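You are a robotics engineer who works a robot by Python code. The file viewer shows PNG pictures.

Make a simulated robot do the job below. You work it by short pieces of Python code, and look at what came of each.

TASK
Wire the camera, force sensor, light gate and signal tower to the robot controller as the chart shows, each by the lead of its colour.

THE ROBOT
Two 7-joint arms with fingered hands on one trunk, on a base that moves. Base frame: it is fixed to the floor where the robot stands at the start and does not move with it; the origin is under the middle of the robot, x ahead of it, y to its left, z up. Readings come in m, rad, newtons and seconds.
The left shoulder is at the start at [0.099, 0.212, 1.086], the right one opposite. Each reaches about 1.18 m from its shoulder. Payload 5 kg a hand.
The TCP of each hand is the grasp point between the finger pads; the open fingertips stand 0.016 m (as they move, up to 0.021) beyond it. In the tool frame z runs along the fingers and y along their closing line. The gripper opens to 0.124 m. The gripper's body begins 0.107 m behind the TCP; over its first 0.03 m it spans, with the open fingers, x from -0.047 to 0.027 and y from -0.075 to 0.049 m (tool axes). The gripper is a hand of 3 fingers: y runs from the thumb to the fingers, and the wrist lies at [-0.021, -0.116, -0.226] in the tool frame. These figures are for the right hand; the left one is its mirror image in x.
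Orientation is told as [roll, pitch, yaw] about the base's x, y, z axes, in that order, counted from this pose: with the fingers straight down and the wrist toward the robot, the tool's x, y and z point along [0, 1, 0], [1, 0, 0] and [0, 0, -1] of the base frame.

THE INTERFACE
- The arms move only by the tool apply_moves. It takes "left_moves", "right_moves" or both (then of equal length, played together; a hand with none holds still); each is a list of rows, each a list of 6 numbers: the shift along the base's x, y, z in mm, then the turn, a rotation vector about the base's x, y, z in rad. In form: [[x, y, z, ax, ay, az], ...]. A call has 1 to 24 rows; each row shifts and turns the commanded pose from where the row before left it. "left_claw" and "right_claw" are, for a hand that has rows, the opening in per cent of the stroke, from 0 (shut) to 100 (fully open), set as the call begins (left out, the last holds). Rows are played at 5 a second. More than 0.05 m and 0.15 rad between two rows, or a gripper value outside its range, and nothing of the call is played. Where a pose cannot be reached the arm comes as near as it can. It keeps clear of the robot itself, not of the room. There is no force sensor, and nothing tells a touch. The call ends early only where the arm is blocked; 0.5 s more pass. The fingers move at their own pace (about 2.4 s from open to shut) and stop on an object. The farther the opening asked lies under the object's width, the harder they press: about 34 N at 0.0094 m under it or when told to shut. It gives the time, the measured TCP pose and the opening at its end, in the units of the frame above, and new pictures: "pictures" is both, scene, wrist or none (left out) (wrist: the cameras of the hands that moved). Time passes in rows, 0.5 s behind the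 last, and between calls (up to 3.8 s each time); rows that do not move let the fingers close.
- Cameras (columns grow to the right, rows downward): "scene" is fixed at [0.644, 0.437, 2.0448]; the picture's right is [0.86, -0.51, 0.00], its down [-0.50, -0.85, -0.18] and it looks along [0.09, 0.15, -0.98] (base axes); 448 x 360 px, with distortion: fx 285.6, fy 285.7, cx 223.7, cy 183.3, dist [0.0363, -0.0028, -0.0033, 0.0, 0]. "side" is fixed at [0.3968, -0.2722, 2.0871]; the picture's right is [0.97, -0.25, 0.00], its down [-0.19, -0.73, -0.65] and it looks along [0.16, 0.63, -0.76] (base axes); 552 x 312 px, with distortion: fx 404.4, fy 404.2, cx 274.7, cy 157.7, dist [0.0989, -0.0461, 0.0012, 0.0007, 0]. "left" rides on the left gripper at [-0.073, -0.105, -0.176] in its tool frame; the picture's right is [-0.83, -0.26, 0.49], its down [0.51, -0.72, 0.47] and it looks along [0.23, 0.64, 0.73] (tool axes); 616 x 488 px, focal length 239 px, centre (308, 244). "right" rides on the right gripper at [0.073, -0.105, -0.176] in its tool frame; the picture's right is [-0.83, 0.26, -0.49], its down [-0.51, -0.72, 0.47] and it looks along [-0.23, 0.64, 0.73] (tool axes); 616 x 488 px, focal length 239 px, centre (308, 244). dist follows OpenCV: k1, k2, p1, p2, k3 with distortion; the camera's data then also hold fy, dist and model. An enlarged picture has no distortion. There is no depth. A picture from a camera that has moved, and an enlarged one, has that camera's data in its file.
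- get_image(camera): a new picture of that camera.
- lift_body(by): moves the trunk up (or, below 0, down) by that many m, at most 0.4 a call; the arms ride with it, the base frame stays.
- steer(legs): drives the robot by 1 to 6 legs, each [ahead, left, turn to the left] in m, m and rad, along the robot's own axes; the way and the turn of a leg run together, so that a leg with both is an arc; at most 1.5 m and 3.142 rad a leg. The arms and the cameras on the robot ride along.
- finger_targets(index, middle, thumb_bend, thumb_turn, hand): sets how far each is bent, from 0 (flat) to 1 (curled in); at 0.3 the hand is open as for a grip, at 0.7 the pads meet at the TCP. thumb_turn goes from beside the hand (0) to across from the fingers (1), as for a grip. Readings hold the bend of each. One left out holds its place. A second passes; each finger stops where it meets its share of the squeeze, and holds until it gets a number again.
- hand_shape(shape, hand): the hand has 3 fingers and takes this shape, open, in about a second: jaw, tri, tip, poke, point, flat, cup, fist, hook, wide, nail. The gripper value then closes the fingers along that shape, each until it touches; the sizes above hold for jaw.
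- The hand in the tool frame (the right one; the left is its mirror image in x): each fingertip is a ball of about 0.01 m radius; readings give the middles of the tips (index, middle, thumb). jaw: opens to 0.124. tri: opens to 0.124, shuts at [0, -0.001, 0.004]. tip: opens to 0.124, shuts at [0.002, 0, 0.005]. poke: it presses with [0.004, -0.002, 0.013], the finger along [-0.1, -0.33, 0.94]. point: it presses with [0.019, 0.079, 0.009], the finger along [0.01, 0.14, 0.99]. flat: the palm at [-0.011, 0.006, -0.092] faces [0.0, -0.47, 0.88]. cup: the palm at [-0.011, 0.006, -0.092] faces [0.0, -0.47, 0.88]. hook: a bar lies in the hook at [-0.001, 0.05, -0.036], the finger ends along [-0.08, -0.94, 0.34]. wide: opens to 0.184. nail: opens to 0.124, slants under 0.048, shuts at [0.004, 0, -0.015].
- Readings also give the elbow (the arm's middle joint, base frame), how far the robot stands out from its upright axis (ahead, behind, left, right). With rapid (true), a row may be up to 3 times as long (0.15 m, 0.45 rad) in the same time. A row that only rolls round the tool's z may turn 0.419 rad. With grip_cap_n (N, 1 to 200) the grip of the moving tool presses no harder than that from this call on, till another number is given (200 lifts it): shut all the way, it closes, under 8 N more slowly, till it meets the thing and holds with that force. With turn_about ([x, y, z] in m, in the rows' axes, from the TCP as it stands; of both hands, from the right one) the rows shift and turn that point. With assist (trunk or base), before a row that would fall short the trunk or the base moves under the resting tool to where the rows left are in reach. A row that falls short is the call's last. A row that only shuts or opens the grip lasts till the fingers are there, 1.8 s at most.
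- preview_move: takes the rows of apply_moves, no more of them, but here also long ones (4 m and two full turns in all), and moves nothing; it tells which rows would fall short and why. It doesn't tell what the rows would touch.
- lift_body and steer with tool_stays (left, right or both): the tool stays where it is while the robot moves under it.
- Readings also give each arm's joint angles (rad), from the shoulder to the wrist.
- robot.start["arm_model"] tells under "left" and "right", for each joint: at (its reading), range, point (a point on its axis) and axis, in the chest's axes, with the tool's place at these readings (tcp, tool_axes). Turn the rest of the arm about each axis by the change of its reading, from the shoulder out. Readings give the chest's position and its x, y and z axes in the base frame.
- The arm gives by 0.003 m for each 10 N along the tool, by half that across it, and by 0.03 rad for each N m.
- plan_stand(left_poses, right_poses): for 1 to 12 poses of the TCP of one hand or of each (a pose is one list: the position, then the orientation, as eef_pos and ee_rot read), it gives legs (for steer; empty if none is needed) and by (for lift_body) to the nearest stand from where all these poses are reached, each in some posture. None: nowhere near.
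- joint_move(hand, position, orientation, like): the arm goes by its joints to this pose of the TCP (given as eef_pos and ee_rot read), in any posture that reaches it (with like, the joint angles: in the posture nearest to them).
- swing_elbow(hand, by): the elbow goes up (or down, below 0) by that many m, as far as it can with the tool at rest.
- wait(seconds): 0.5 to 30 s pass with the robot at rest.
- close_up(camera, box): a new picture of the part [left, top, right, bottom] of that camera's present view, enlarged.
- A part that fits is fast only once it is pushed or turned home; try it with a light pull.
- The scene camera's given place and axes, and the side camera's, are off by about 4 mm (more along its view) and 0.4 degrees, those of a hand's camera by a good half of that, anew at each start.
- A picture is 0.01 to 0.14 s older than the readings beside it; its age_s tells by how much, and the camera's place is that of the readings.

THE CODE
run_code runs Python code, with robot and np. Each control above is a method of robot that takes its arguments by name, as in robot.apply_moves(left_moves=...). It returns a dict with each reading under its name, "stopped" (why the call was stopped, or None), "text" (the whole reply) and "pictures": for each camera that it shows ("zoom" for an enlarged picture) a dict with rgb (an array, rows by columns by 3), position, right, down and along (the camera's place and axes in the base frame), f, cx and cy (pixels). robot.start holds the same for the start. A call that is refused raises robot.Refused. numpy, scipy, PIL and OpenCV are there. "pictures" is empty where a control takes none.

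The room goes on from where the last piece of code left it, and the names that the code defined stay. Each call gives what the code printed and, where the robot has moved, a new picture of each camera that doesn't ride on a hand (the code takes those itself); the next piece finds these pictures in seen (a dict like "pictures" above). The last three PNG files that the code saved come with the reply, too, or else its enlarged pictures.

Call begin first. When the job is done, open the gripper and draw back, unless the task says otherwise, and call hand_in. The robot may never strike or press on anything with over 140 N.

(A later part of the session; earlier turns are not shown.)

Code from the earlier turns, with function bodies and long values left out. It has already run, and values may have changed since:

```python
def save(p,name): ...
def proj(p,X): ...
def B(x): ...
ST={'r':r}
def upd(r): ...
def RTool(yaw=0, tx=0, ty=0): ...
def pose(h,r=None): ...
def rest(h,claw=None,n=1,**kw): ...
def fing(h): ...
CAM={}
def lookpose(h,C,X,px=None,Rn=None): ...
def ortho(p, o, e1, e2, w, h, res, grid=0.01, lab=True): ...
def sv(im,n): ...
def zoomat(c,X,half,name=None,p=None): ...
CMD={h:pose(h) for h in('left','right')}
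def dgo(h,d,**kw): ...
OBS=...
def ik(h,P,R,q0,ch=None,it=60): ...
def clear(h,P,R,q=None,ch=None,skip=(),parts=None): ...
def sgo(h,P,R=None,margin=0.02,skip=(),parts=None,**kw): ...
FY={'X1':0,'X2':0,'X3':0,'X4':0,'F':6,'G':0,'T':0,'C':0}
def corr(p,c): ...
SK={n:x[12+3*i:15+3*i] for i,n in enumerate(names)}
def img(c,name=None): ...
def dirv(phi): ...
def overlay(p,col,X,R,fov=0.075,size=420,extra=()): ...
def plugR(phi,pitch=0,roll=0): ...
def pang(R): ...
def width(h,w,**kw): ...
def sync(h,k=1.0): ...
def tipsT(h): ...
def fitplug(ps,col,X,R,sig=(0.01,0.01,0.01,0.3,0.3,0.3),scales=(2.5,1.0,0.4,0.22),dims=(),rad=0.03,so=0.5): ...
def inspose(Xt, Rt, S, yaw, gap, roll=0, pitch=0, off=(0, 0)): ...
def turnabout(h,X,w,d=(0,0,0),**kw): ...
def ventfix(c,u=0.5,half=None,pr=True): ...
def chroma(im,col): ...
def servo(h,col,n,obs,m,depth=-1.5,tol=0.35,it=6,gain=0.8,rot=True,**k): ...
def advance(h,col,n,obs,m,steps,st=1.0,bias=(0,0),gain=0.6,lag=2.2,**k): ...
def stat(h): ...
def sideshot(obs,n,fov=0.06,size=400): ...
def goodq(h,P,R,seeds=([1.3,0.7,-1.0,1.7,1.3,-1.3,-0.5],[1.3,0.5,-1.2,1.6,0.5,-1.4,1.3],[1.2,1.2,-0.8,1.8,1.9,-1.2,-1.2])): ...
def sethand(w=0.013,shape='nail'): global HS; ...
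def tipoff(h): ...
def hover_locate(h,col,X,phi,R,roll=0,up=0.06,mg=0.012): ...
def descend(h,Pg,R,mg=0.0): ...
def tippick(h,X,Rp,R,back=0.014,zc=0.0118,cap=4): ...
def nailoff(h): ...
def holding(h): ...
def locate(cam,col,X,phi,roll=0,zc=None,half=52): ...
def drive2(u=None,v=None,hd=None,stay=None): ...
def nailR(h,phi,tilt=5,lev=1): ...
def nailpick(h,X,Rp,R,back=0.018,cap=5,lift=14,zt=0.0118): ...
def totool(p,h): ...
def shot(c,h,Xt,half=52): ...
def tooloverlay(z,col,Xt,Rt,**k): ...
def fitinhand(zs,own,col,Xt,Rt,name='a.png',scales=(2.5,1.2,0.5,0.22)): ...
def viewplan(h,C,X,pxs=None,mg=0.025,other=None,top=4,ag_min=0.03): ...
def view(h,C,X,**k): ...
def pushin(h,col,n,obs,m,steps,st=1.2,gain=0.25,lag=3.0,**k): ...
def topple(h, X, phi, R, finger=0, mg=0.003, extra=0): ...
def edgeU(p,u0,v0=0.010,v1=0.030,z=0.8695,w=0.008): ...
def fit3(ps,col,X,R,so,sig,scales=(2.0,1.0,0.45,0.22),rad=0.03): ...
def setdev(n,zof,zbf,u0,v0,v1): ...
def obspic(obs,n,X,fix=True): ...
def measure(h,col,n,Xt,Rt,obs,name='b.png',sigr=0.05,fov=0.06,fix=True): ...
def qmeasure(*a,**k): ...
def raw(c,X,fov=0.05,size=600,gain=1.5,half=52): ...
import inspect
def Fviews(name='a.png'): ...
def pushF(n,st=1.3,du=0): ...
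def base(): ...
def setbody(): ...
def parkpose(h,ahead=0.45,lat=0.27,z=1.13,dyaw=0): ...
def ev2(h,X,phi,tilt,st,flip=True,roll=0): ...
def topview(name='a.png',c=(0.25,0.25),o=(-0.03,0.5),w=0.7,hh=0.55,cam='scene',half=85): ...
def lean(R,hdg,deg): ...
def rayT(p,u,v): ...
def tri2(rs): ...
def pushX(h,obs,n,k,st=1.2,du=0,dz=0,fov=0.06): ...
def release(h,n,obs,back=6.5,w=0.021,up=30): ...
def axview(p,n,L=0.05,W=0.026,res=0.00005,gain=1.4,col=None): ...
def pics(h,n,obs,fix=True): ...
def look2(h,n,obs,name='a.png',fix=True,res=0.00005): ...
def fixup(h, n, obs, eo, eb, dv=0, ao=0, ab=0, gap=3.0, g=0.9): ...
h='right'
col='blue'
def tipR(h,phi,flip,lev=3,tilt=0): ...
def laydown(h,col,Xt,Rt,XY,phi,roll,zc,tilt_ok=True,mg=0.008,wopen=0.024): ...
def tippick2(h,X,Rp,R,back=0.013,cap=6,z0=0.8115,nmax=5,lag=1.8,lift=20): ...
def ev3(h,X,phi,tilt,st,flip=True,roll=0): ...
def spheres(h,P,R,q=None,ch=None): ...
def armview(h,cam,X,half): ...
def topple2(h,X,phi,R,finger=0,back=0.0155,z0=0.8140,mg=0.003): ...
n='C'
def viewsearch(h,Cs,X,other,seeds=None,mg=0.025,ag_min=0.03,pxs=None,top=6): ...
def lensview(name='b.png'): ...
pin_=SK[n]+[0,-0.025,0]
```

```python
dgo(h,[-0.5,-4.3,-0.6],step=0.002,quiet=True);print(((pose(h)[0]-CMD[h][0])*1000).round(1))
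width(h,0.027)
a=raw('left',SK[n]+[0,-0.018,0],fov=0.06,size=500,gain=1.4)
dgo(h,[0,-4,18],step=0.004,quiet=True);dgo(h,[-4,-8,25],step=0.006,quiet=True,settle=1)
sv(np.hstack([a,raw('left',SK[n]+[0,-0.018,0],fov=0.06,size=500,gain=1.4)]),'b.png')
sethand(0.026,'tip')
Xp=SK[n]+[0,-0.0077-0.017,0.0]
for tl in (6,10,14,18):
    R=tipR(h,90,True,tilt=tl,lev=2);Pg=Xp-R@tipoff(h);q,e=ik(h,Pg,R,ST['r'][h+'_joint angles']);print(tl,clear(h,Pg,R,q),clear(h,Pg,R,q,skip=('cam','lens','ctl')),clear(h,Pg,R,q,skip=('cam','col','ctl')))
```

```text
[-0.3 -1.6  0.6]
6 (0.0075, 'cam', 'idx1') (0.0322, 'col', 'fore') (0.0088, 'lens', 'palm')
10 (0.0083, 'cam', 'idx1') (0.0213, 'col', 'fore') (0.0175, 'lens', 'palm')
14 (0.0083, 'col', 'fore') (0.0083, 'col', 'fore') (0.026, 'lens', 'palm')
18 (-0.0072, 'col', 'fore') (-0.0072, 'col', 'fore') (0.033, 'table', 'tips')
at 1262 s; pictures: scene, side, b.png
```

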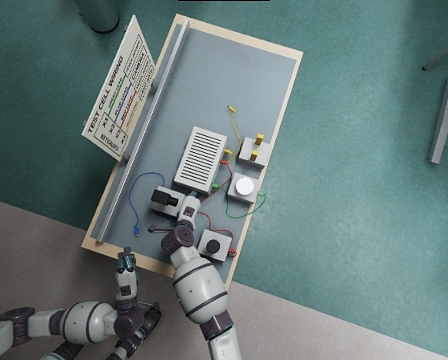

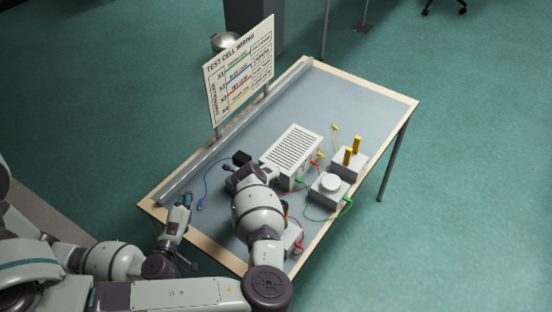

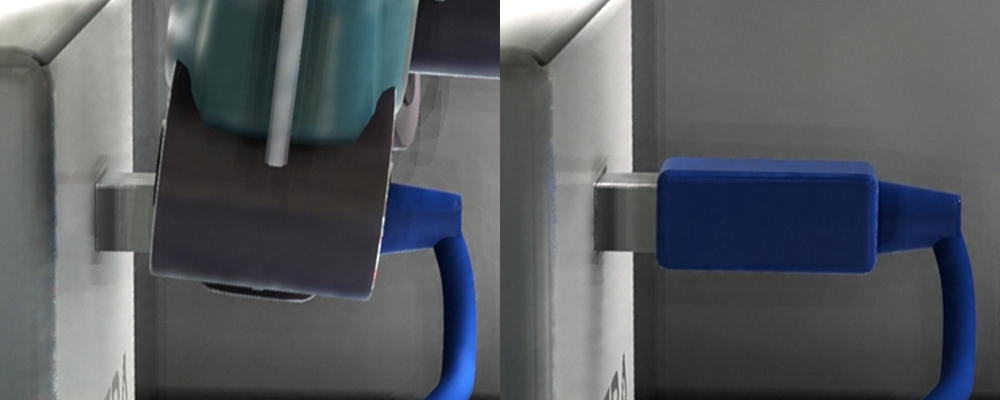

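```python
R=tipR(h,90,True,tilt=11,lev=2)
sethand(0.027,'nail');sgo(h,[0.288,0.243,0.94],R,margin=0.008,step=0.008,quiet=True)
upd(robot.hand_shape(shape='tip',hand=h));width(h,0.027);sethand(0.027,'tip');fing(h)
Xp=SK[n]+[0.0005,-0.0075-0.0175,0.0]
f=np.array(ST['r'][h+'_fingertips']);print(f[[0,2]].mean(0),tipoff(h))
Pg=Xp-R@tipoff(h)
sgo(h,Pg+[0,-0.003,0.035],R,margin=0.004,step=0.008,quiet=True,settle=1);sync(h)
sgo(h,Pg+[0,0,0.012],R,margin=0.004,step=0.005,quiet=True,settle=1);sync(h,0.5)
sgo(h,Pg,R,margin=0.004,step=0.003,settle=1);print(tipsT(h))
look2(h,n,'left',fix=False,res=0.00006)
```

```text
tip 0.0253 [0.6, 0.93, 0.62, 1.0] [[0.0024, 0.0233, 0.0053], [-0.013, -0.0043, -0.056], [0.0, -0.0253, 0.0032]]
[ 0.0012 -0.001   0.0043] [ 0.0012 -0.0005  0.004 ]
right at [0.2916 0.2635 0.8477] err mm [-1.3 -1.2 -0.7] rot deg [-0.11 -0.06  0.08] w 0.025 q [ 1.46  0.62 -1.62  1.58  0.75 -0.74  1.1 ]
[[0.315  0.2669 0.8438]
 [0.2664 0.2641 0.8436]]
edge 0.3405
meas-cmd [-1.3 -1.2 -0.7] [0.2916 0.2635 0.8477]
at 1273 s; pictures: scene, side, a.png
```

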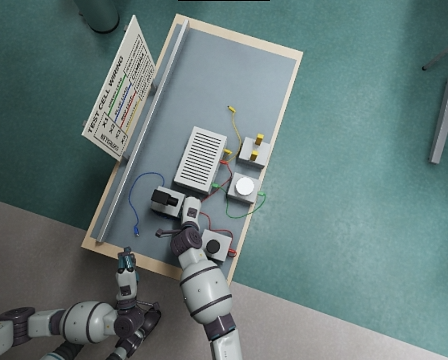

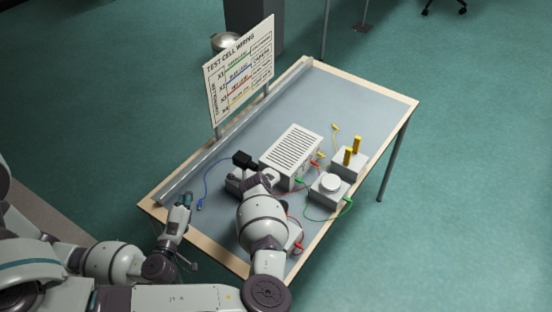

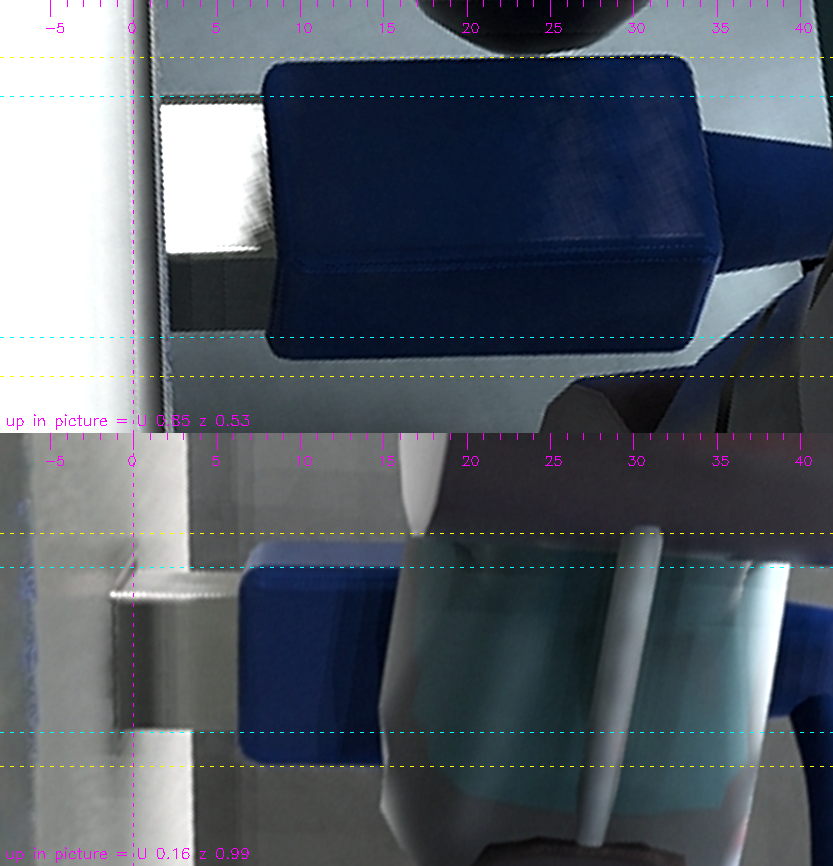

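```python
turnabout(h,pose(h)[0],np.array([0,0,-np.radians(4)]),np.array([0.8,1.0,0]),step=0.002,astep=0.03,settle=1,quiet=True);print(tipsT(h))
rest(h,0,4,grip_cap_n=8);fing(h);rest(h,0,2,grip_cap_n=18);fing(h)
look2(h,n,'left',fix=False,res=0.00007)
sethand(0.0153,'tip')
for j in range(4):
    dgo(h,[0,-2.5,0],step=0.002,quiet=True);print(((pose(h)[0]-CMD[h][0])*1000).round(1),pose(h)[0].round(4))
print(clear(h,*pose(h),ST['r'][h+'_joint angles'],skip=('cam',)))
look2(h,n,'left','b.png',fix=False,res=0.00007)
```

```text
[[0.3146 0.2668 0.8444]
 [0.2659 0.2673 0.8443]]
tip 0.0104 [0.66, 0.98, 0.66, 1.0] [[0.0032, 0.0144, 0.0049], [-0.0132, -0.0051, -0.0655], [0.0006, -0.0162, 0.0026]]
tip 0.0107 [0.67, 1.0, 0.66, 1.0] [[0.0036, 0.0141, 0.0052], [-0.013, -0.0026, -0.0696], [-0.0005, -0.0147, 0.0033]]
edge 0.3406
meas-cmd [-0.8 -0.8  0.3] [0.293  0.265  0.8487]
[-0.2  0.6  0.4] [0.2935 0.2638 0.8488]
[-2.  -2.4  1.3] [0.2918 0.2584 0.8497]
[-0.1  1.4  0.4] [0.2936 0.2597 0.8488]
[-0.3  1.  -0.3] [0.2934 0.2568 0.8481]
(0.0187, 'col', 'fore')
edge 0.3392
meas-cmd [-0.3  1.  -0.3] [0.2934 0.2568 0.8481]
at 1279 s; pictures: scene, side, a.png, b.png
```

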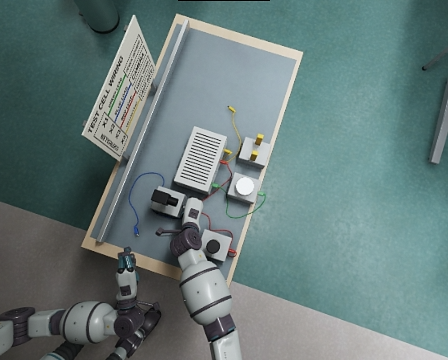

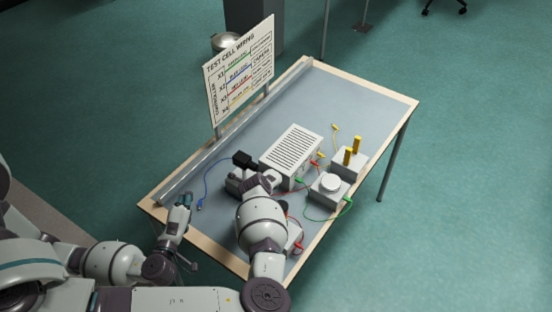

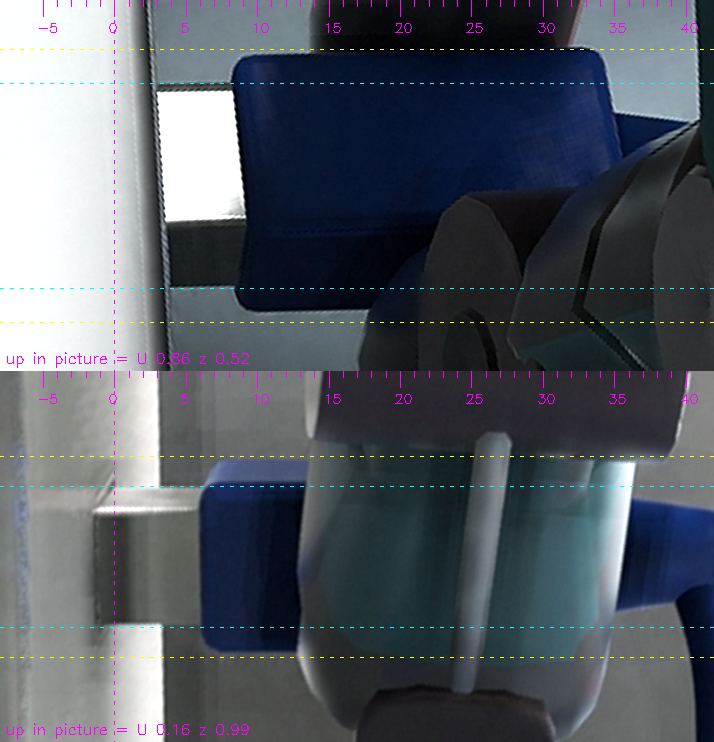

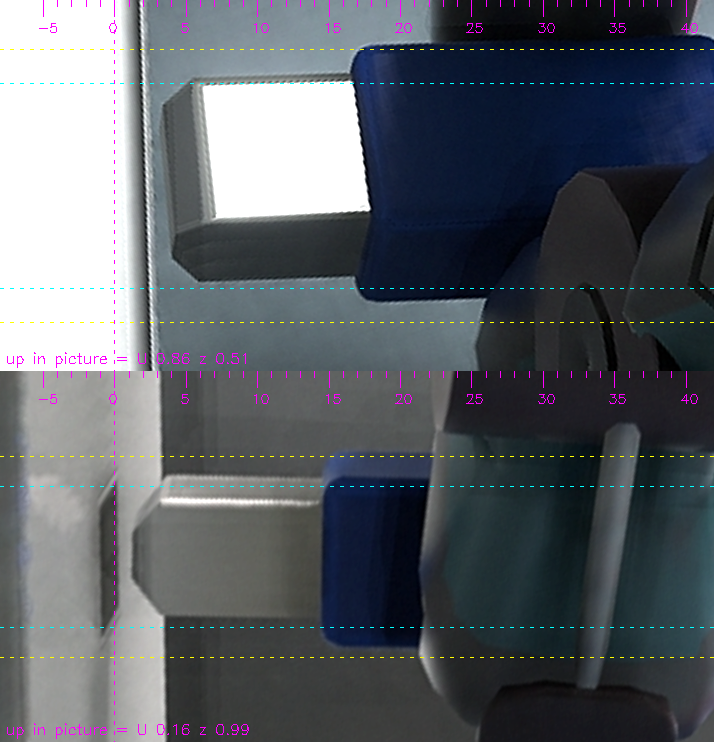

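```python
P,Rr=pose(h);Xt=Rr.T@(np.array([0.2922,0.2764,0.8454])-P);Rt=Rr.T@plugR(91.0,0,0);print(Xt*1000,Rt)
sgo(h,CMD[h][0]+[-0.004,-0.004,0.05],margin=0.006,step=0.008,quiet=True)
sgo(h,CMD[h][0]+[0.01,-0.02,0.05],margin=0.01,step=0.01,quiet=True)
n='X2'
r=upd(robot.swing_elbow(hand='right',by=0.08));CMD[h]=pose(h);print(r['stopped'],np.round(r['right_joint angles'],2))
for gap in (0.0,0.017):
    Pq,Rq=inspose(Xt,Rt,SK[n],FY[n],gap);q,e=ik(h,Pq,Rq,ST['r'][h+'_joint angles']);print(gap,e,q.round(2),clear(h,Pq,Rq,q),clear(h,Pq,Rq,q,skip=('ctl',)),clear(h,Pq,Rq,q,skip=('ctl','pX1','pX3','force')))
oth=spheres(h,Pq,Rq,q)
sethand(0.03,'nail')
VS=viewsearch('left',[[0.0,0.185,0.96],[0.06,0.188,0.95]],SK[n],oth,pxs=[(190,240),(80,230),(90,380),(90,90)],top=5)
sethand(0.0153,'tip');sv(np.zeros((8,8,3),np.uint8),'a.png')
```

```text
[18.5956 -2.658   6.3266] [[ 0.9781 -0.0762  0.1936]
 [-0.0849 -0.9957  0.037 ]
 [ 0.19   -0.0526 -0.9804]]
None [ 1.79  0.66 -1.9   1.67  0.89 -0.71  1.27]
0.0 5.289887306117458e-06 [ 1.64  0.29 -1.92  0.81  1.53 -0.45  0.57] (0.0035, 'pX1', 'thumb1') (0.0035, 'pX1', 'thumb1') (0.0244, 'col', 'fore')
0.017 1.0118467130973967e-05 [ 1.64  0.3  -1.91  0.8   1.57 -0.45  0.51] (0.0034, 'pX1', 'thumb1') (0.0034, 'pX1', 'thumb1') (0.0251, 'col', 'fore')
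1.01 [0.    0.185 0.96 ] (526, 380) 0 [0.174 0.302 1.013] [ 0.54  0.14 -0.97  1.77 -1.64 -1.43  1.46] (0.09, 'table', 'fore') (0.032, 'idx2', 'cam')
1.01 [0.    0.185 0.96 ] (426, 240) -20 [0.174 0.293 0.892] [ 0.43  0.05 -0.82  1.79 -1.21 -1.4   1.51] (0.0581, 'table', 'thumb1') (0.068, 'idx1', 'thumb1')
0.99 [0.    0.185 0.96 ] (536, 230) 0 [0.15  0.34  0.961] [ 0.44  0.01 -0.85  1.81 -1.51 -1.57  1.13] (0.0943, 'camhead', 'idx1') (0.08, 'idx2', 'cam')
0.99 [0.    0.185 0.96 ] (426, 240) 0 [0.183 0.296 0.927] [ 0.47  0.06 -0.84  1.83 -1.21 -1.37  1.13] (0.0644, 'lens', 'idx1') (0.042, 'idx2', 'thumb3')
0.99 [0.06  0.188 0.95 ] (526, 380) 0 [0.235 0.304 1.001] [ 0.6   0.14 -0.92  1.67 -1.58 -1.39  1.53] (0.0483, 'camhead', 'tips') (0.034, 'idx2', 'cam')
at 1284 s; pictures: scene, side, a.png
```

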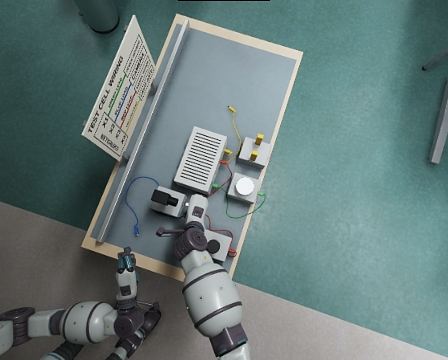

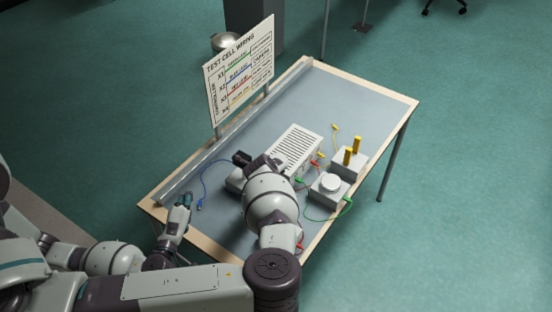

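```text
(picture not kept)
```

```python
Pq,Rq=inspose(Xt,Rt,SK[n],FY[n],0.018)
sgo(h,[0.34,0.20,0.97],Rq,margin=0.012,step=0.012,quiet=True)
sgo(h,Pq+[0,0,0.12],Rq,margin=0.012,step=0.012)
sethand(0.03,'nail');sgo('left',CMD['left'][0]+[0.06,-0.05,0.06],margin=0.02,quiet=True);sethand(0.0153,'tip')
drive2(-0.45,0.25,stay='both');drive2(hd=8,stay='both');drive2(-0.42,0.05,stay='both')
print(np.round(ST['r']['right_joint angles'],2),np.round(ST['r']['left_joint angles'],2));fing(h)
sv(raw(h,pose(h)[0]+pose(h)[1]@Xt,fov=0.2,size=700,half=120,gain=1.2),'a.png')
```

```text
right at [0.4723 0.1629 0.9686] err mm [-3.  -0.2  0.9] rot deg [-0.21  0.19 -0.08] w 0.0004 q [ 1.76  0.4  -1.82  0.99  1.45 -0.61  0.62]
Traceback (most recent call last):
  File "code237", line 5, in <module>
    drive2(-0.45,0.25,stay='both');drive2(hd=8,stay='both');drive2(-0.42,0.05,stay='both')
    ~~~~~~^^^^^^^^^^^^^^^^^^^^^^^^
  File "code91", line 10, in drive2
    X,Y,H=r['robot x, y, heading'];print('drive',s,T([X,Y,0]),round(np.degrees(H-th),1),pose('left')[0],pose('right')[0],np.round(r[(stay or 'left')+'_joint angles'],2))
                                                                                                                                  ~^^^^^^^^^^^^^^^^^^^^^^^^^^^^^^^^^^
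KeyError: 'both_joint angles'
at 1296 s; pictures: scene, side
```

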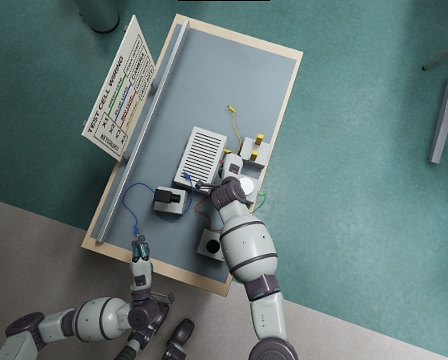

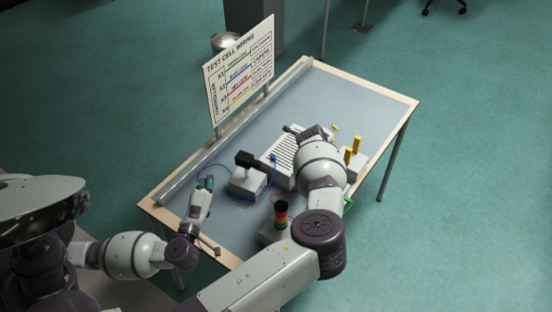

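```python
src=inspect.getsource(drive2).replace("r[(stay or 'left')+'_joint angles']","r[('right' if stay=='both' else stay or 'left')+'_joint angles']");exec(src)
print(base(),pose('left')[0],pose('right')[0]);fing(h)
a=ortho(zoomat('scene',[0.3,0.37,0.85],60),[0.08,0.56,0.87],[1,0,0],[0,-1,0],0.45,0.38,0.00045,grid=0.02);sv(a,'a.png')
sv(raw('side',[0.3,0.35,0.86],fov=0.45,size=900,half=80,gain=1.2),'b.png')
save(img('left'),'c.png')
```

```text
(array([-0.4481,  0.2478,  0.    ]), np.float64(-14.472153414702426)) [0.127  0.3639 0.9781] [0.4738 0.1616 0.9691]
tip 0.0004 [0.7, 1.0, 0.7, 1.0] [[0.0102, 0.0051, 0.005], [-0.0132, -0.0019, -0.0707], [0.0023, -0.0072, 0.004]]
at 1296 s; pictures: a.png, b.png, c.png
```

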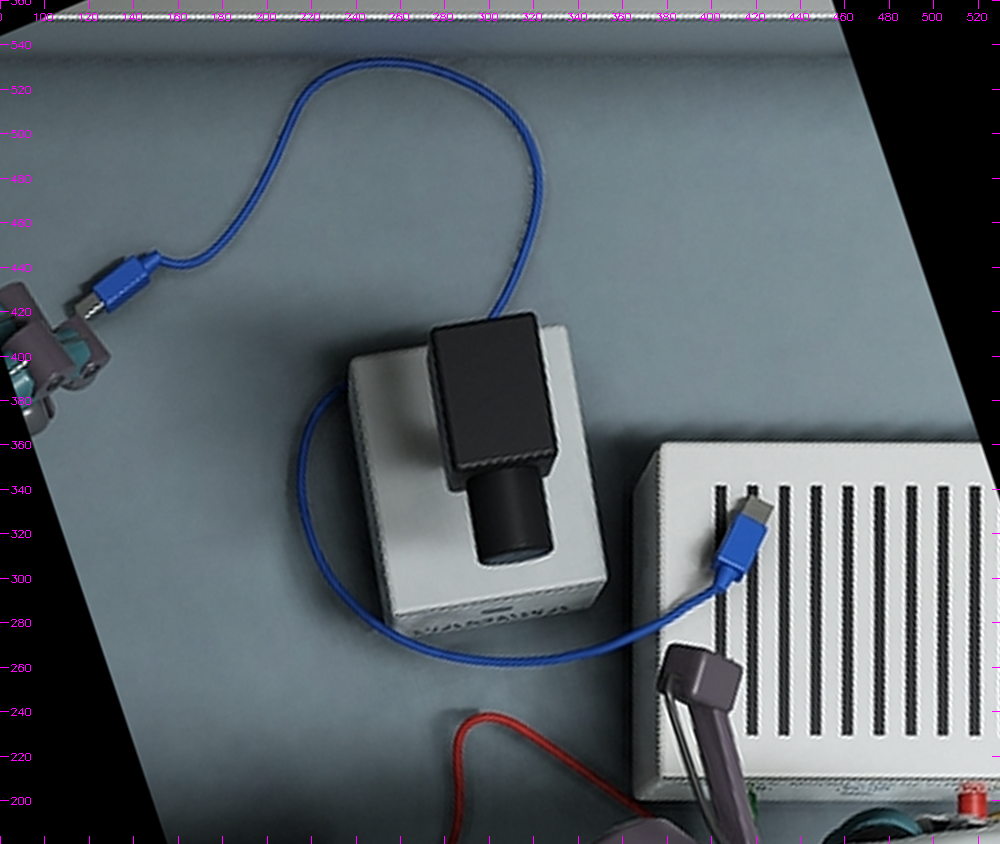

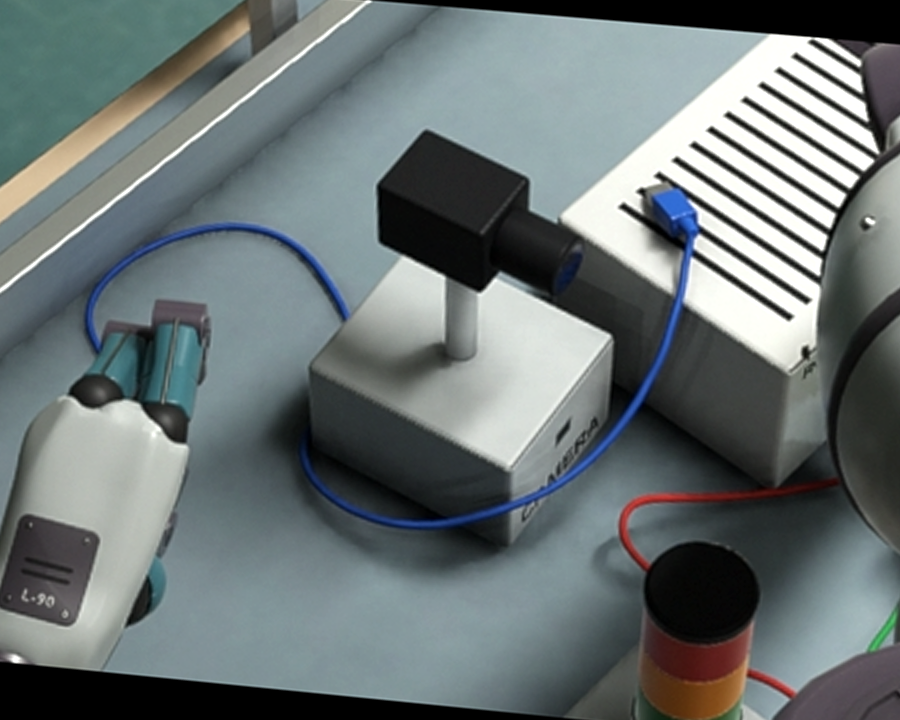

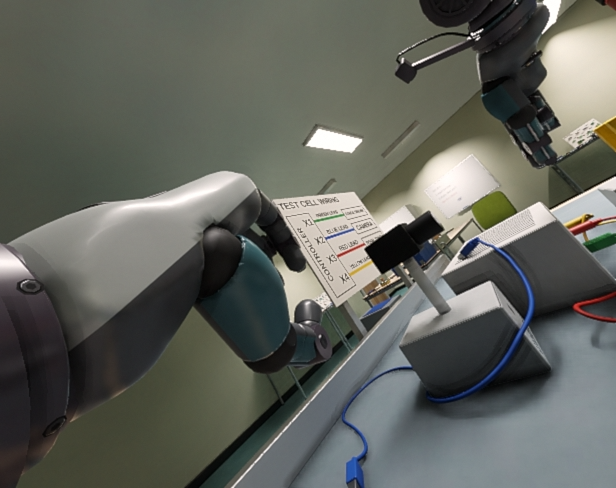

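```python
sv(raw('left',[0.237,0.40,0.806],fov=0.09,size=900,gain=2.2),'a.png')
sv(raw('side',[0.237,0.40,0.806],fov=0.15,size=700,gain=1.8,half=46),'b.png')
save(img('right'),'c.png')
```

```text
at 1296 s; pictures: a.png, b.png, c.png
```

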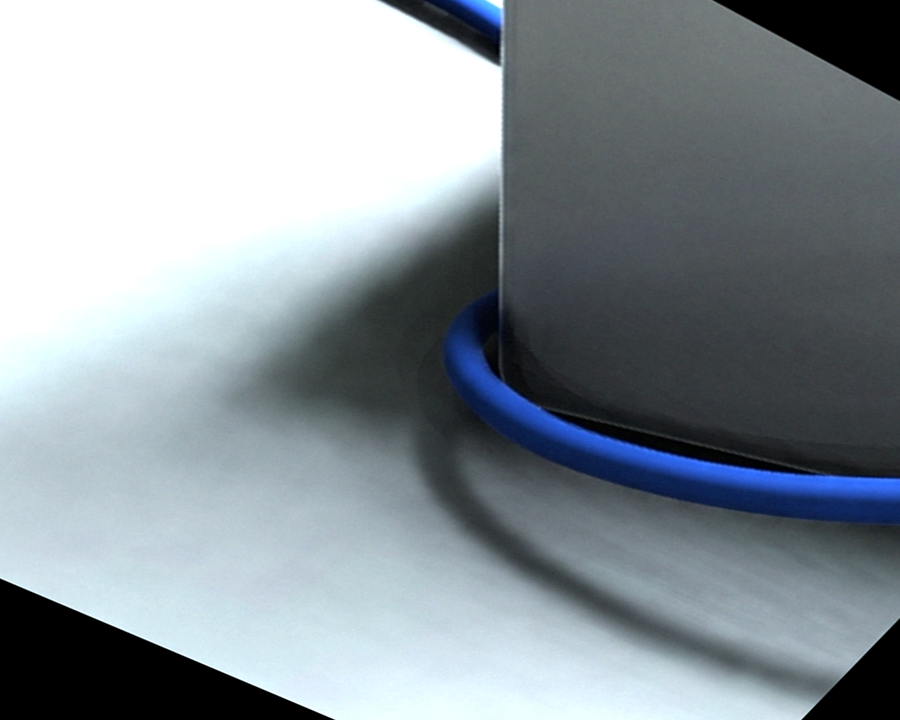

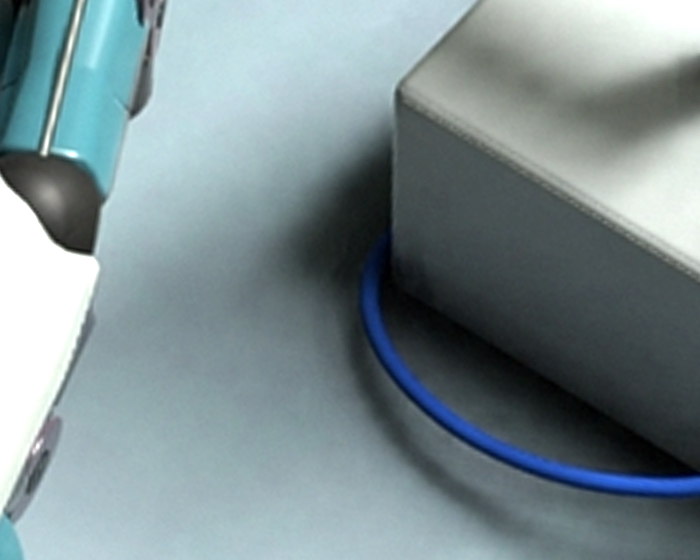

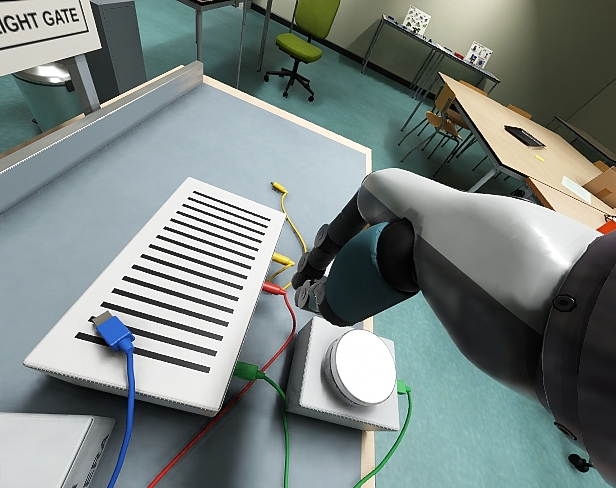

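```python
def setcam(u,v,yw):
    c=np.array([u,v,0]);f=dirv(90+yw)
    OBS['cam']=('box',[u,v,0.835],[0.048,0.059,0.035],yw);OBS['campole']=('cyl',[u,v,0.91],0.008,0.04)
    p=c+f*0.007;OBS['camhead']=('box',[p[0],p[1],0.974],[0.022,0.030,0.025],yw)
    p=c-f*0.040;OBS['lens']=('box',[p[0],p[1],0.973],[0.014,0.0175,0.015],yw)
    S=c-f*0.0583;SK['C']=np.array([S[0],S[1],0.845]);FY['C']=yw
setcam(0.295,0.349,8.7);print(SK['C'])
rest(h,None,1,grip_cap_n=6);width(h,0.026);sethand(0.026,'tip')
sgo(h,[0.45,0.22,1.08],RTool(-90),quiet=True)
sgo(h,[0.35,0.44,1.08],RTool(-80),quiet=True);sgo(h,[0.35,0.45,1.02],RTool(-80),settle=2)
sv(raw(h,[0.275,0.41,0.81],fov=0.16,size=1000,gain=1.8,half=70),'a.png')
```

```text
[0.3038 0.2914 0.845 ]
right at [0.3491 0.4485 1.0206] err mm [-0.9 -1.5  0.6] rot deg [-0.07  0.05 -0.01] w 0.0258 q [ 1.71 -0.17 -1.62  1.17  0.91 -1.14  1.07]
at 1304 s; pictures: scene, side, a.png
```

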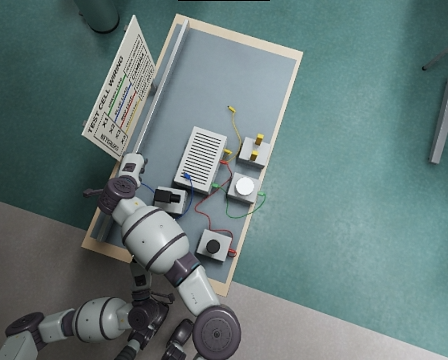

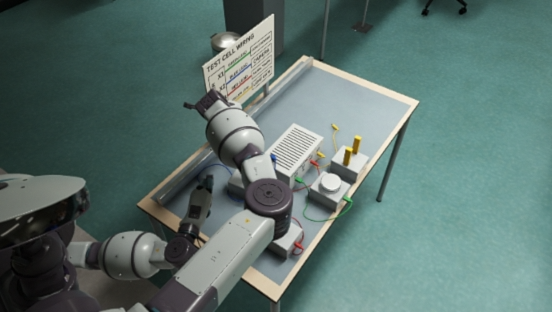

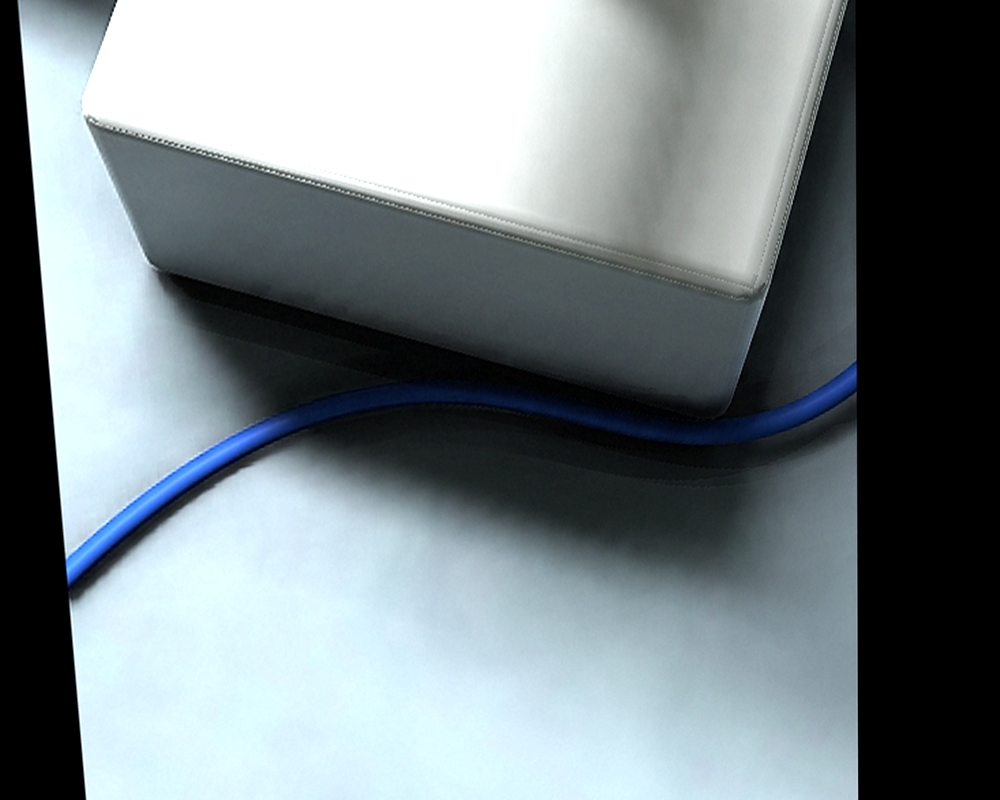

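```python
sgo(h,[0.38,0.38,1.10],RTool(-100),quiet=True)
upd(robot.hand_shape(shape='nail',hand=h));width(h,0.026);sethand(0.03,'nail')
sgo('left',[0.03,0.60,1.02],quiet=True)
sethand(0.026,'nail')
R=nailR(h,62,2);c=np.array([0.412,0.315,0.965])-dirv(62)*0.035
sgo(h,c+[0,0,0.06],R,quiet=True,margin=0.012);sgo(h,c,R,settle=2,margin=0.01)
X,Rp,z=locate(h,col,[0.417,0.324],62,roll=0,zc=0.9059)
sv(overlay(z,col,X,Rp,fov=0.1,size=700),'a.png');save(img(h),'b.png')
```

```text
right at [0.3934 0.2845 0.9613] err mm [-2.2  0.4 -3.7] rot deg [-0.11  0.15 -0.11] w 0.0265 q [ 1.63 -0.05 -1.62  1.16  0.73 -1.38  1.58]
blue [0.4173 0.3106 0.9059] [71.1 -0.   0. ] (217, 0.66)
at 1314 s; pictures: scene, side, a.png, b.png
```

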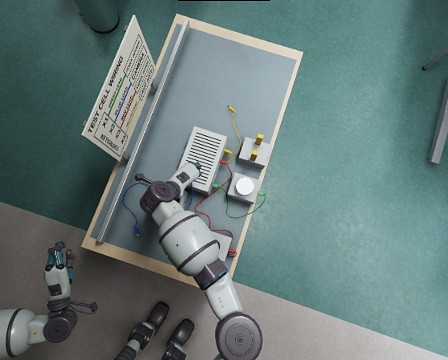

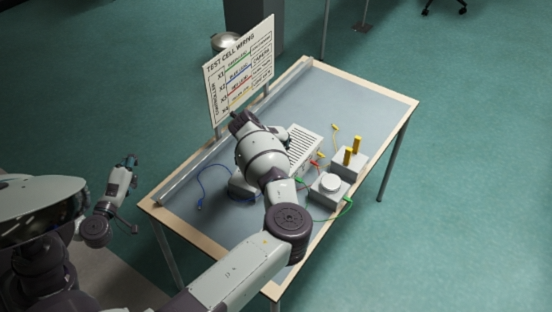

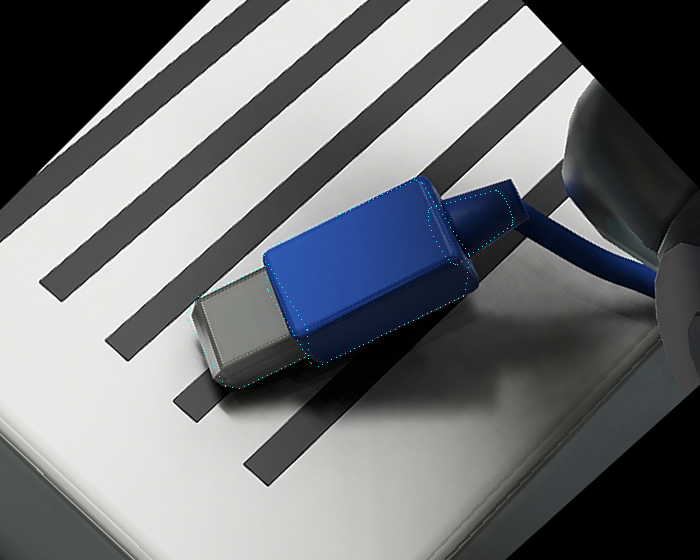

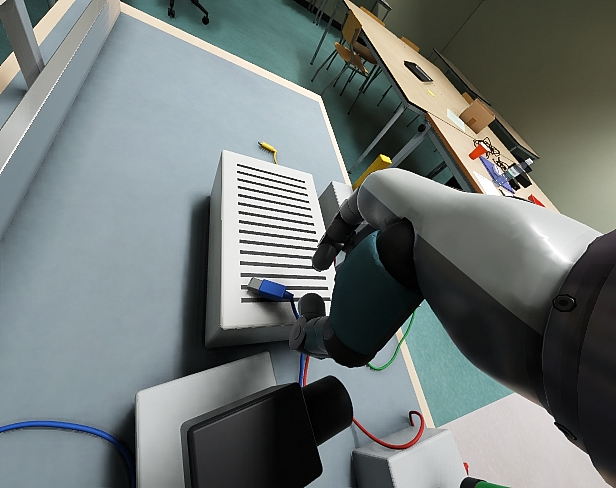

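```python
Xm=X-dirv(71)*0.012
zl=zoomat('left',Xm,52);zr=zoomat(h,Xm,52)
zr=corr(zr,ventfix(h,0.44,pr=False))
Xf,Rf,i=fitplug([zr,zl],col,X,plugR(71,-8,0),sig=(.004,.004,.003,.15,.15,.15),scales=(2.5,1,0.4,0.22),so=np.repeat([0.15,2.0],2));print(Xf,pang(Rf),i)
sv(np.hstack([overlay(zr,col,Xf,Rf,fov=0.07,size=600),raw('left',Xm,fov=0.07,size=600,gain=1.3)]),'a.png')
```

```text
[0.4139 0.3162 0.9156] [ 67.9  -8.5 -10.2] (260, 0.85, array([-0.,  0.,  0.,  0.]))
at 1314 s; pictures: a.png
```

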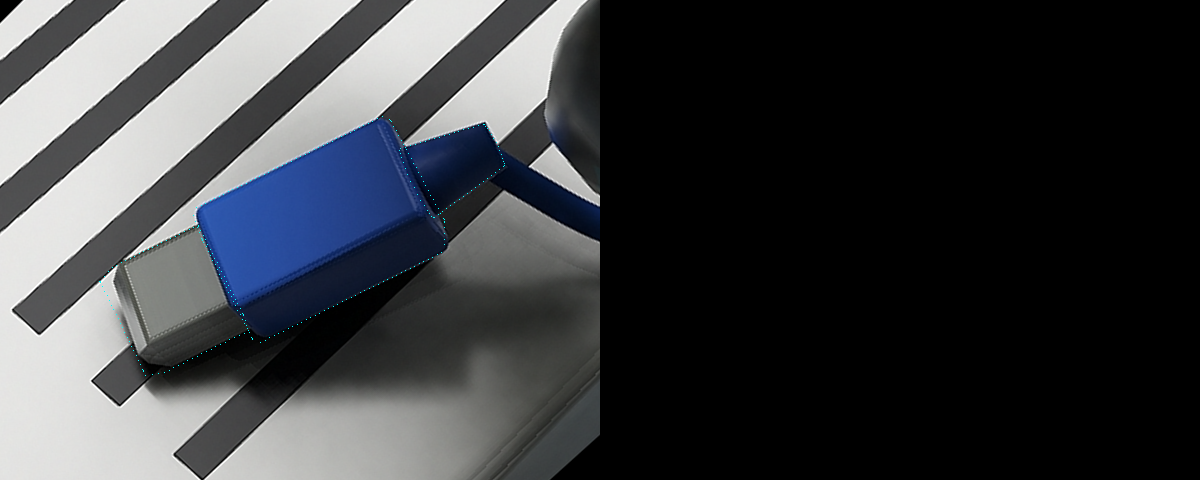

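```python
sethand(0.03,'nail')
Pl,Rl=CMD['left'];Cl=Pl+Rl@CAM['left'][0];print(Cl,proj(img('left'),B(Xm)))
Pn,Rn=lookpose('left',Cl+[0.03,0.06,-0.03],Xm,(520,230),Rl)
try: sgo('left',Pn,Rn,settle=2)
except RuntimeError as e: print(e)
sethand(0.026,'nail')
save(img('left'),'b.png');sv(raw('left',Xm+[0,0,0.005],fov=0.08,size=800,gain=1.3),'a.png')
```

```text
[-0.1186  0.4437  1.0087] [704.3188 158.083 ]
left at [0.1143 0.5812 0.9826] err mm [ 1.4  0.1 -0.5] rot deg [-0.05 -0.01 -0.29] w 0.0318 q [-0.7   1.38 -0.03  2.3  -1.2  -1.33  2.21]
at 1316 s; pictures: scene, side, b.png, a.png
```

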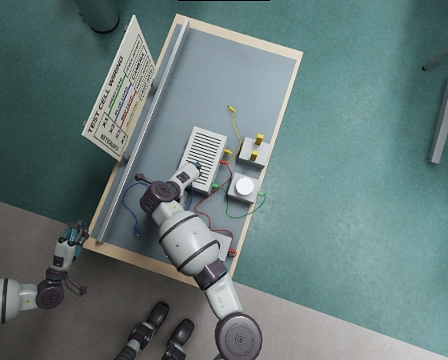

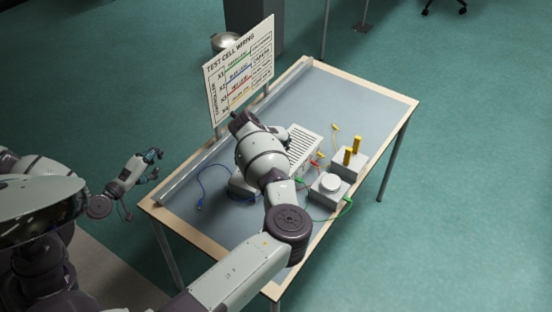

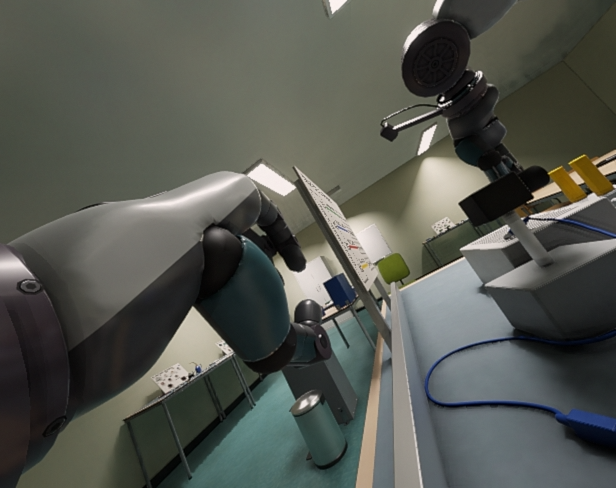

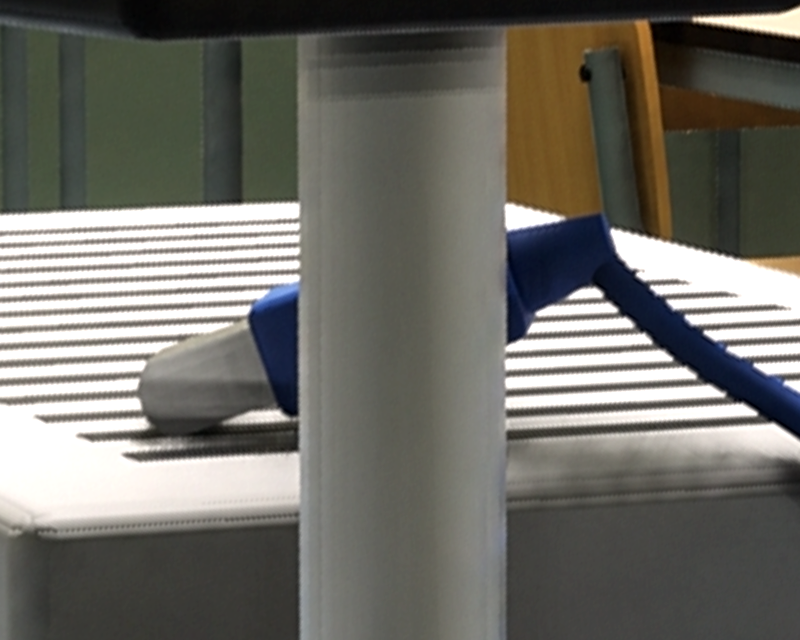

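```python
zl=zoomat('left',Xm,52);zr=corr(zoomat(h,Xm,52),ventfix(h,0.44,pr=False))
Xf,Rf,i=fitplug([zr,zl],col,np.array([0.417,0.3125,0.908]),plugR(69,-19,-3),sig=(.003,.003,.001,.15,.05,.1),scales=(2.5,1,0.4,0.22),so=np.repeat([0.15,3.0],2));print(Xf,pang(Rf),i)
q_=dict(zl);off=i[2][2:4]/1000;q_['position']=np.array(zl['position'])+zl['right']*off[0]+zl['down']*off[1]
sv(np.hstack([overlay(zr,col,Xf,Rf,fov=0.07,size=600),overlay(q_,col,Xf,Rf,fov=0.07,size=600)]),'a.png')
print(ventfix(h,0.44))
```

```text
[0.4162 0.313  0.909 ] [ 61.7 -20.   -8.6] (347, 0.86, array([-0. ,  0. , -2.9, -0.3]))
right vents 5 [-1.2 -0.4 -0.3  0.6 -0.9  0.1] rms px 0.07
[-0.0012 -0.0004 -0.0003  0.0006 -0.0009  0.0001]
at 1316 s; pictures: a.png
```

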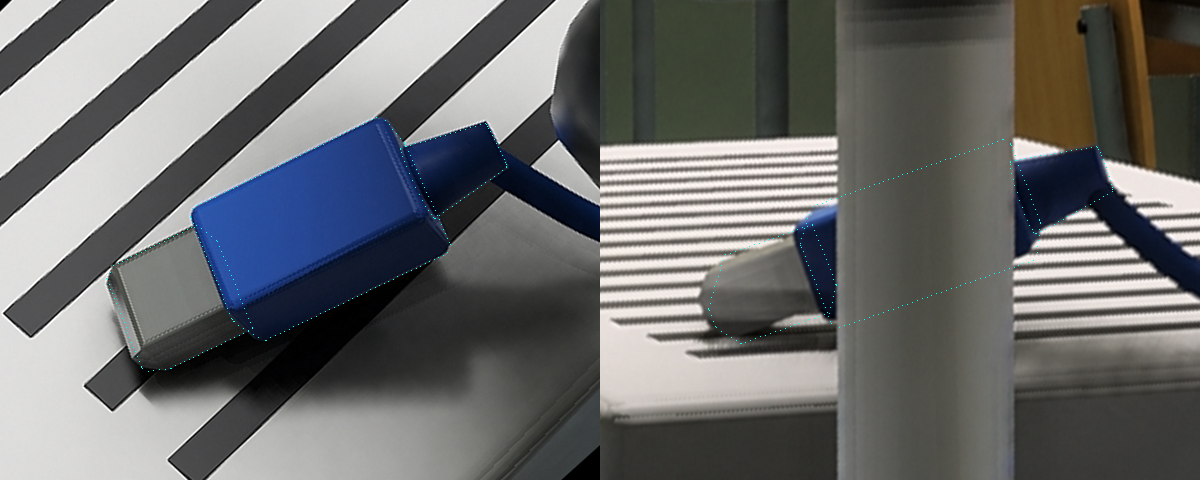

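```python
Xf,Rf,i=fitplug([zr],col,np.array([0.417,0.3125,0.9075]),plugR(66,-20,0),sig=(.003,.003,.0002,.01,.1,.01),scales=(2.5,1,0.4,0.22),so=0.01);print(Xf,pang(Rf),i)
a=overlay(zr,col,Xf,Rf,fov=0.07,size=500)
ph=pang(Rf)[0]
R=tipR(h,ph-3,True,tilt=-8,lev=2)
Xp=Xf-Rf[:,0]*0.017+[0.001,0.0003,0.0003];Pg=Xp-R@tipoff(h);print(Xp)
sgo(h,Pg+[0.01,0,0.10],R,quiet=True,margin=0.012)
upd(robot.hand_shape(shape='tip',hand=h));width(h,0.028);sethand(0.028,'tip')
q,e=ik(h,Pg,R,ST['r'][h+'_joint angles']);print(clear(h,Pg,R,q,skip=('ctl',)),e,q.round(2))
sgo(h,Pg+[0,0,0.03],R,quiet=True,margin=0.008,settle=1,step=0.01);sync(h)
sgo(h,Pg+[0,0,0.012],R,quiet=True,margin=0.008,settle=1,step=0.005,skip=('ctl',));sync(h,0.5)
sgo(h,Pg,R,margin=0.008,settle=1,step=0.003,skip=('ctl',));print(tipsT(h))
sv(np.hstack([a,raw(h,Xp,fov=0.08,size=500,gain=1.2),raw('left',Xp,fov=0.08,size=500,gain=1.2)]),'a.png')
```

```text
[0.4163 0.313  0.9081] [ 64.6 -16.4  -0.4] (262, 0.63, array([-0.,  0.]))
[0.4103 0.2986 0.9132]
(0.0333, 'camhead', 'thumb3') 0.00016465656198184081 [ 1.59 -0.23 -1.67  0.86  0.71 -1.4   1.44]
right at [0.4103 0.2984 0.9179] err mm [-0.1  0.6  0.6] rot deg [-0.02  0.01  0.06] w 0.0293 q [ 1.59 -0.22 -1.66  0.86  0.7  -1.41  1.43]
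[[0.4317 0.2889 0.9134]
 [0.3881 0.3107 0.9139]]
at 1325 s; pictures: scene, side, a.png
```

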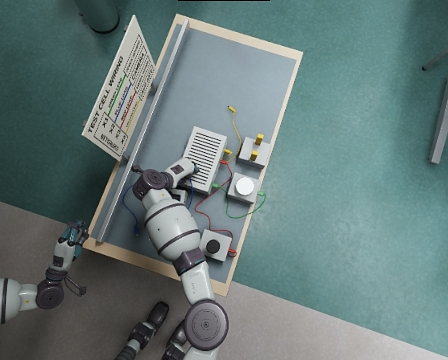

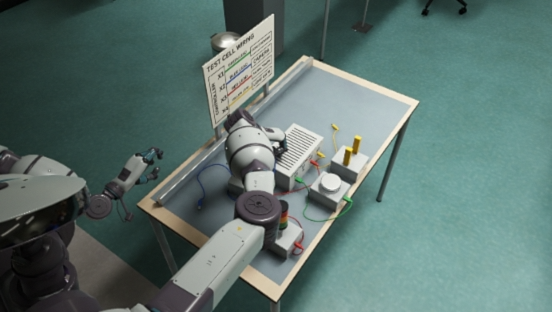

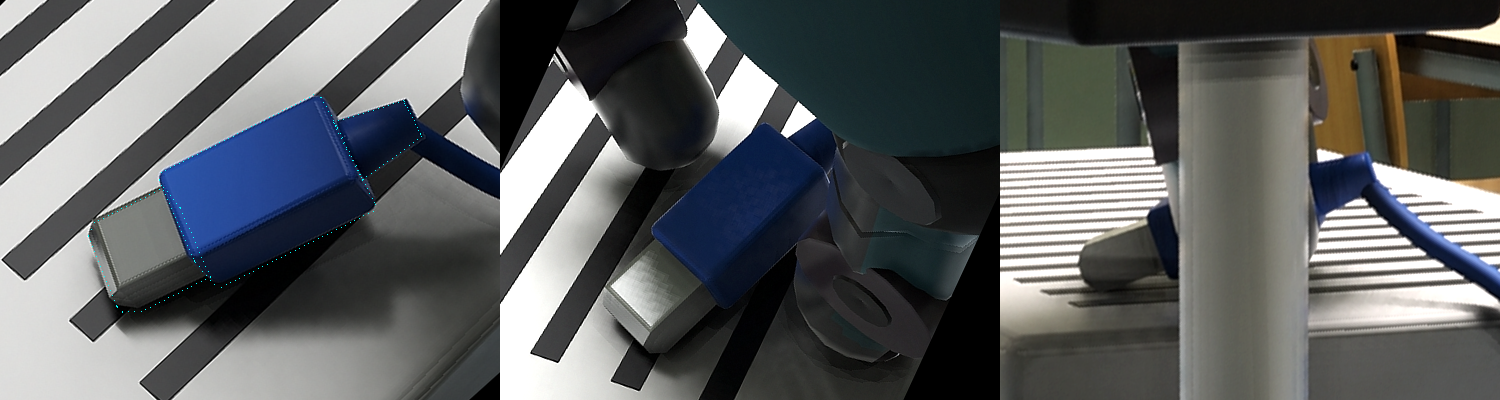

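```python
dgo(h,-dirv(ph)*2.0,step=0.002,quiet=True)
rest(h,0,4,grip_cap_n=4);fing(h);rest(h,0,2,grip_cap_n=10);fing(h)
P,Rr=pose(h);Xt=Rr.T@(Xf-P);Rt=Rr.T@plugR(ph,-19,0)
dgo(h,[0,-15,18],step=0.004,quiet=True,settle=2);fing(h);sethand(0.0153,'tip')
Xt,Rt=fitinhand([shot(h,h,Xt),shot('left',h,Xt)],[True,False],col,Xt,Rt)
```

```text
tip 0.0098 [0.65, 0.97, 0.66, 1.0] [[0.0026, 0.0148, 0.0064], [-0.0134, -0.005, -0.0651], [0.0006, -0.0166, 0.0042]]
tip 0.0114 [0.66, 1.0, 0.66, 1.0] [[0.0026, 0.014, 0.0055], [-0.0132, -0.0028, -0.07], [-0.0002, -0.0154, 0.0029]]
tip 0.0103 [0.66, 1.0, 0.67, 1.0] [[0.0026, 0.014, 0.0055], [-0.0126, -0.0018, -0.0715], [-0.0002, -0.0154, 0.0029]]
[17.4967 -0.3484  8.6349] (157, 0.51, array([-0. ,  0. , -0.1, -0.8]))
[[ 0.9825 -0.081   0.1678]
 [-0.0754 -0.9964 -0.0395]
 [ 0.1704  0.0261 -0.985 ]]
at 1330 s; pictures: scene, side, a.png
```

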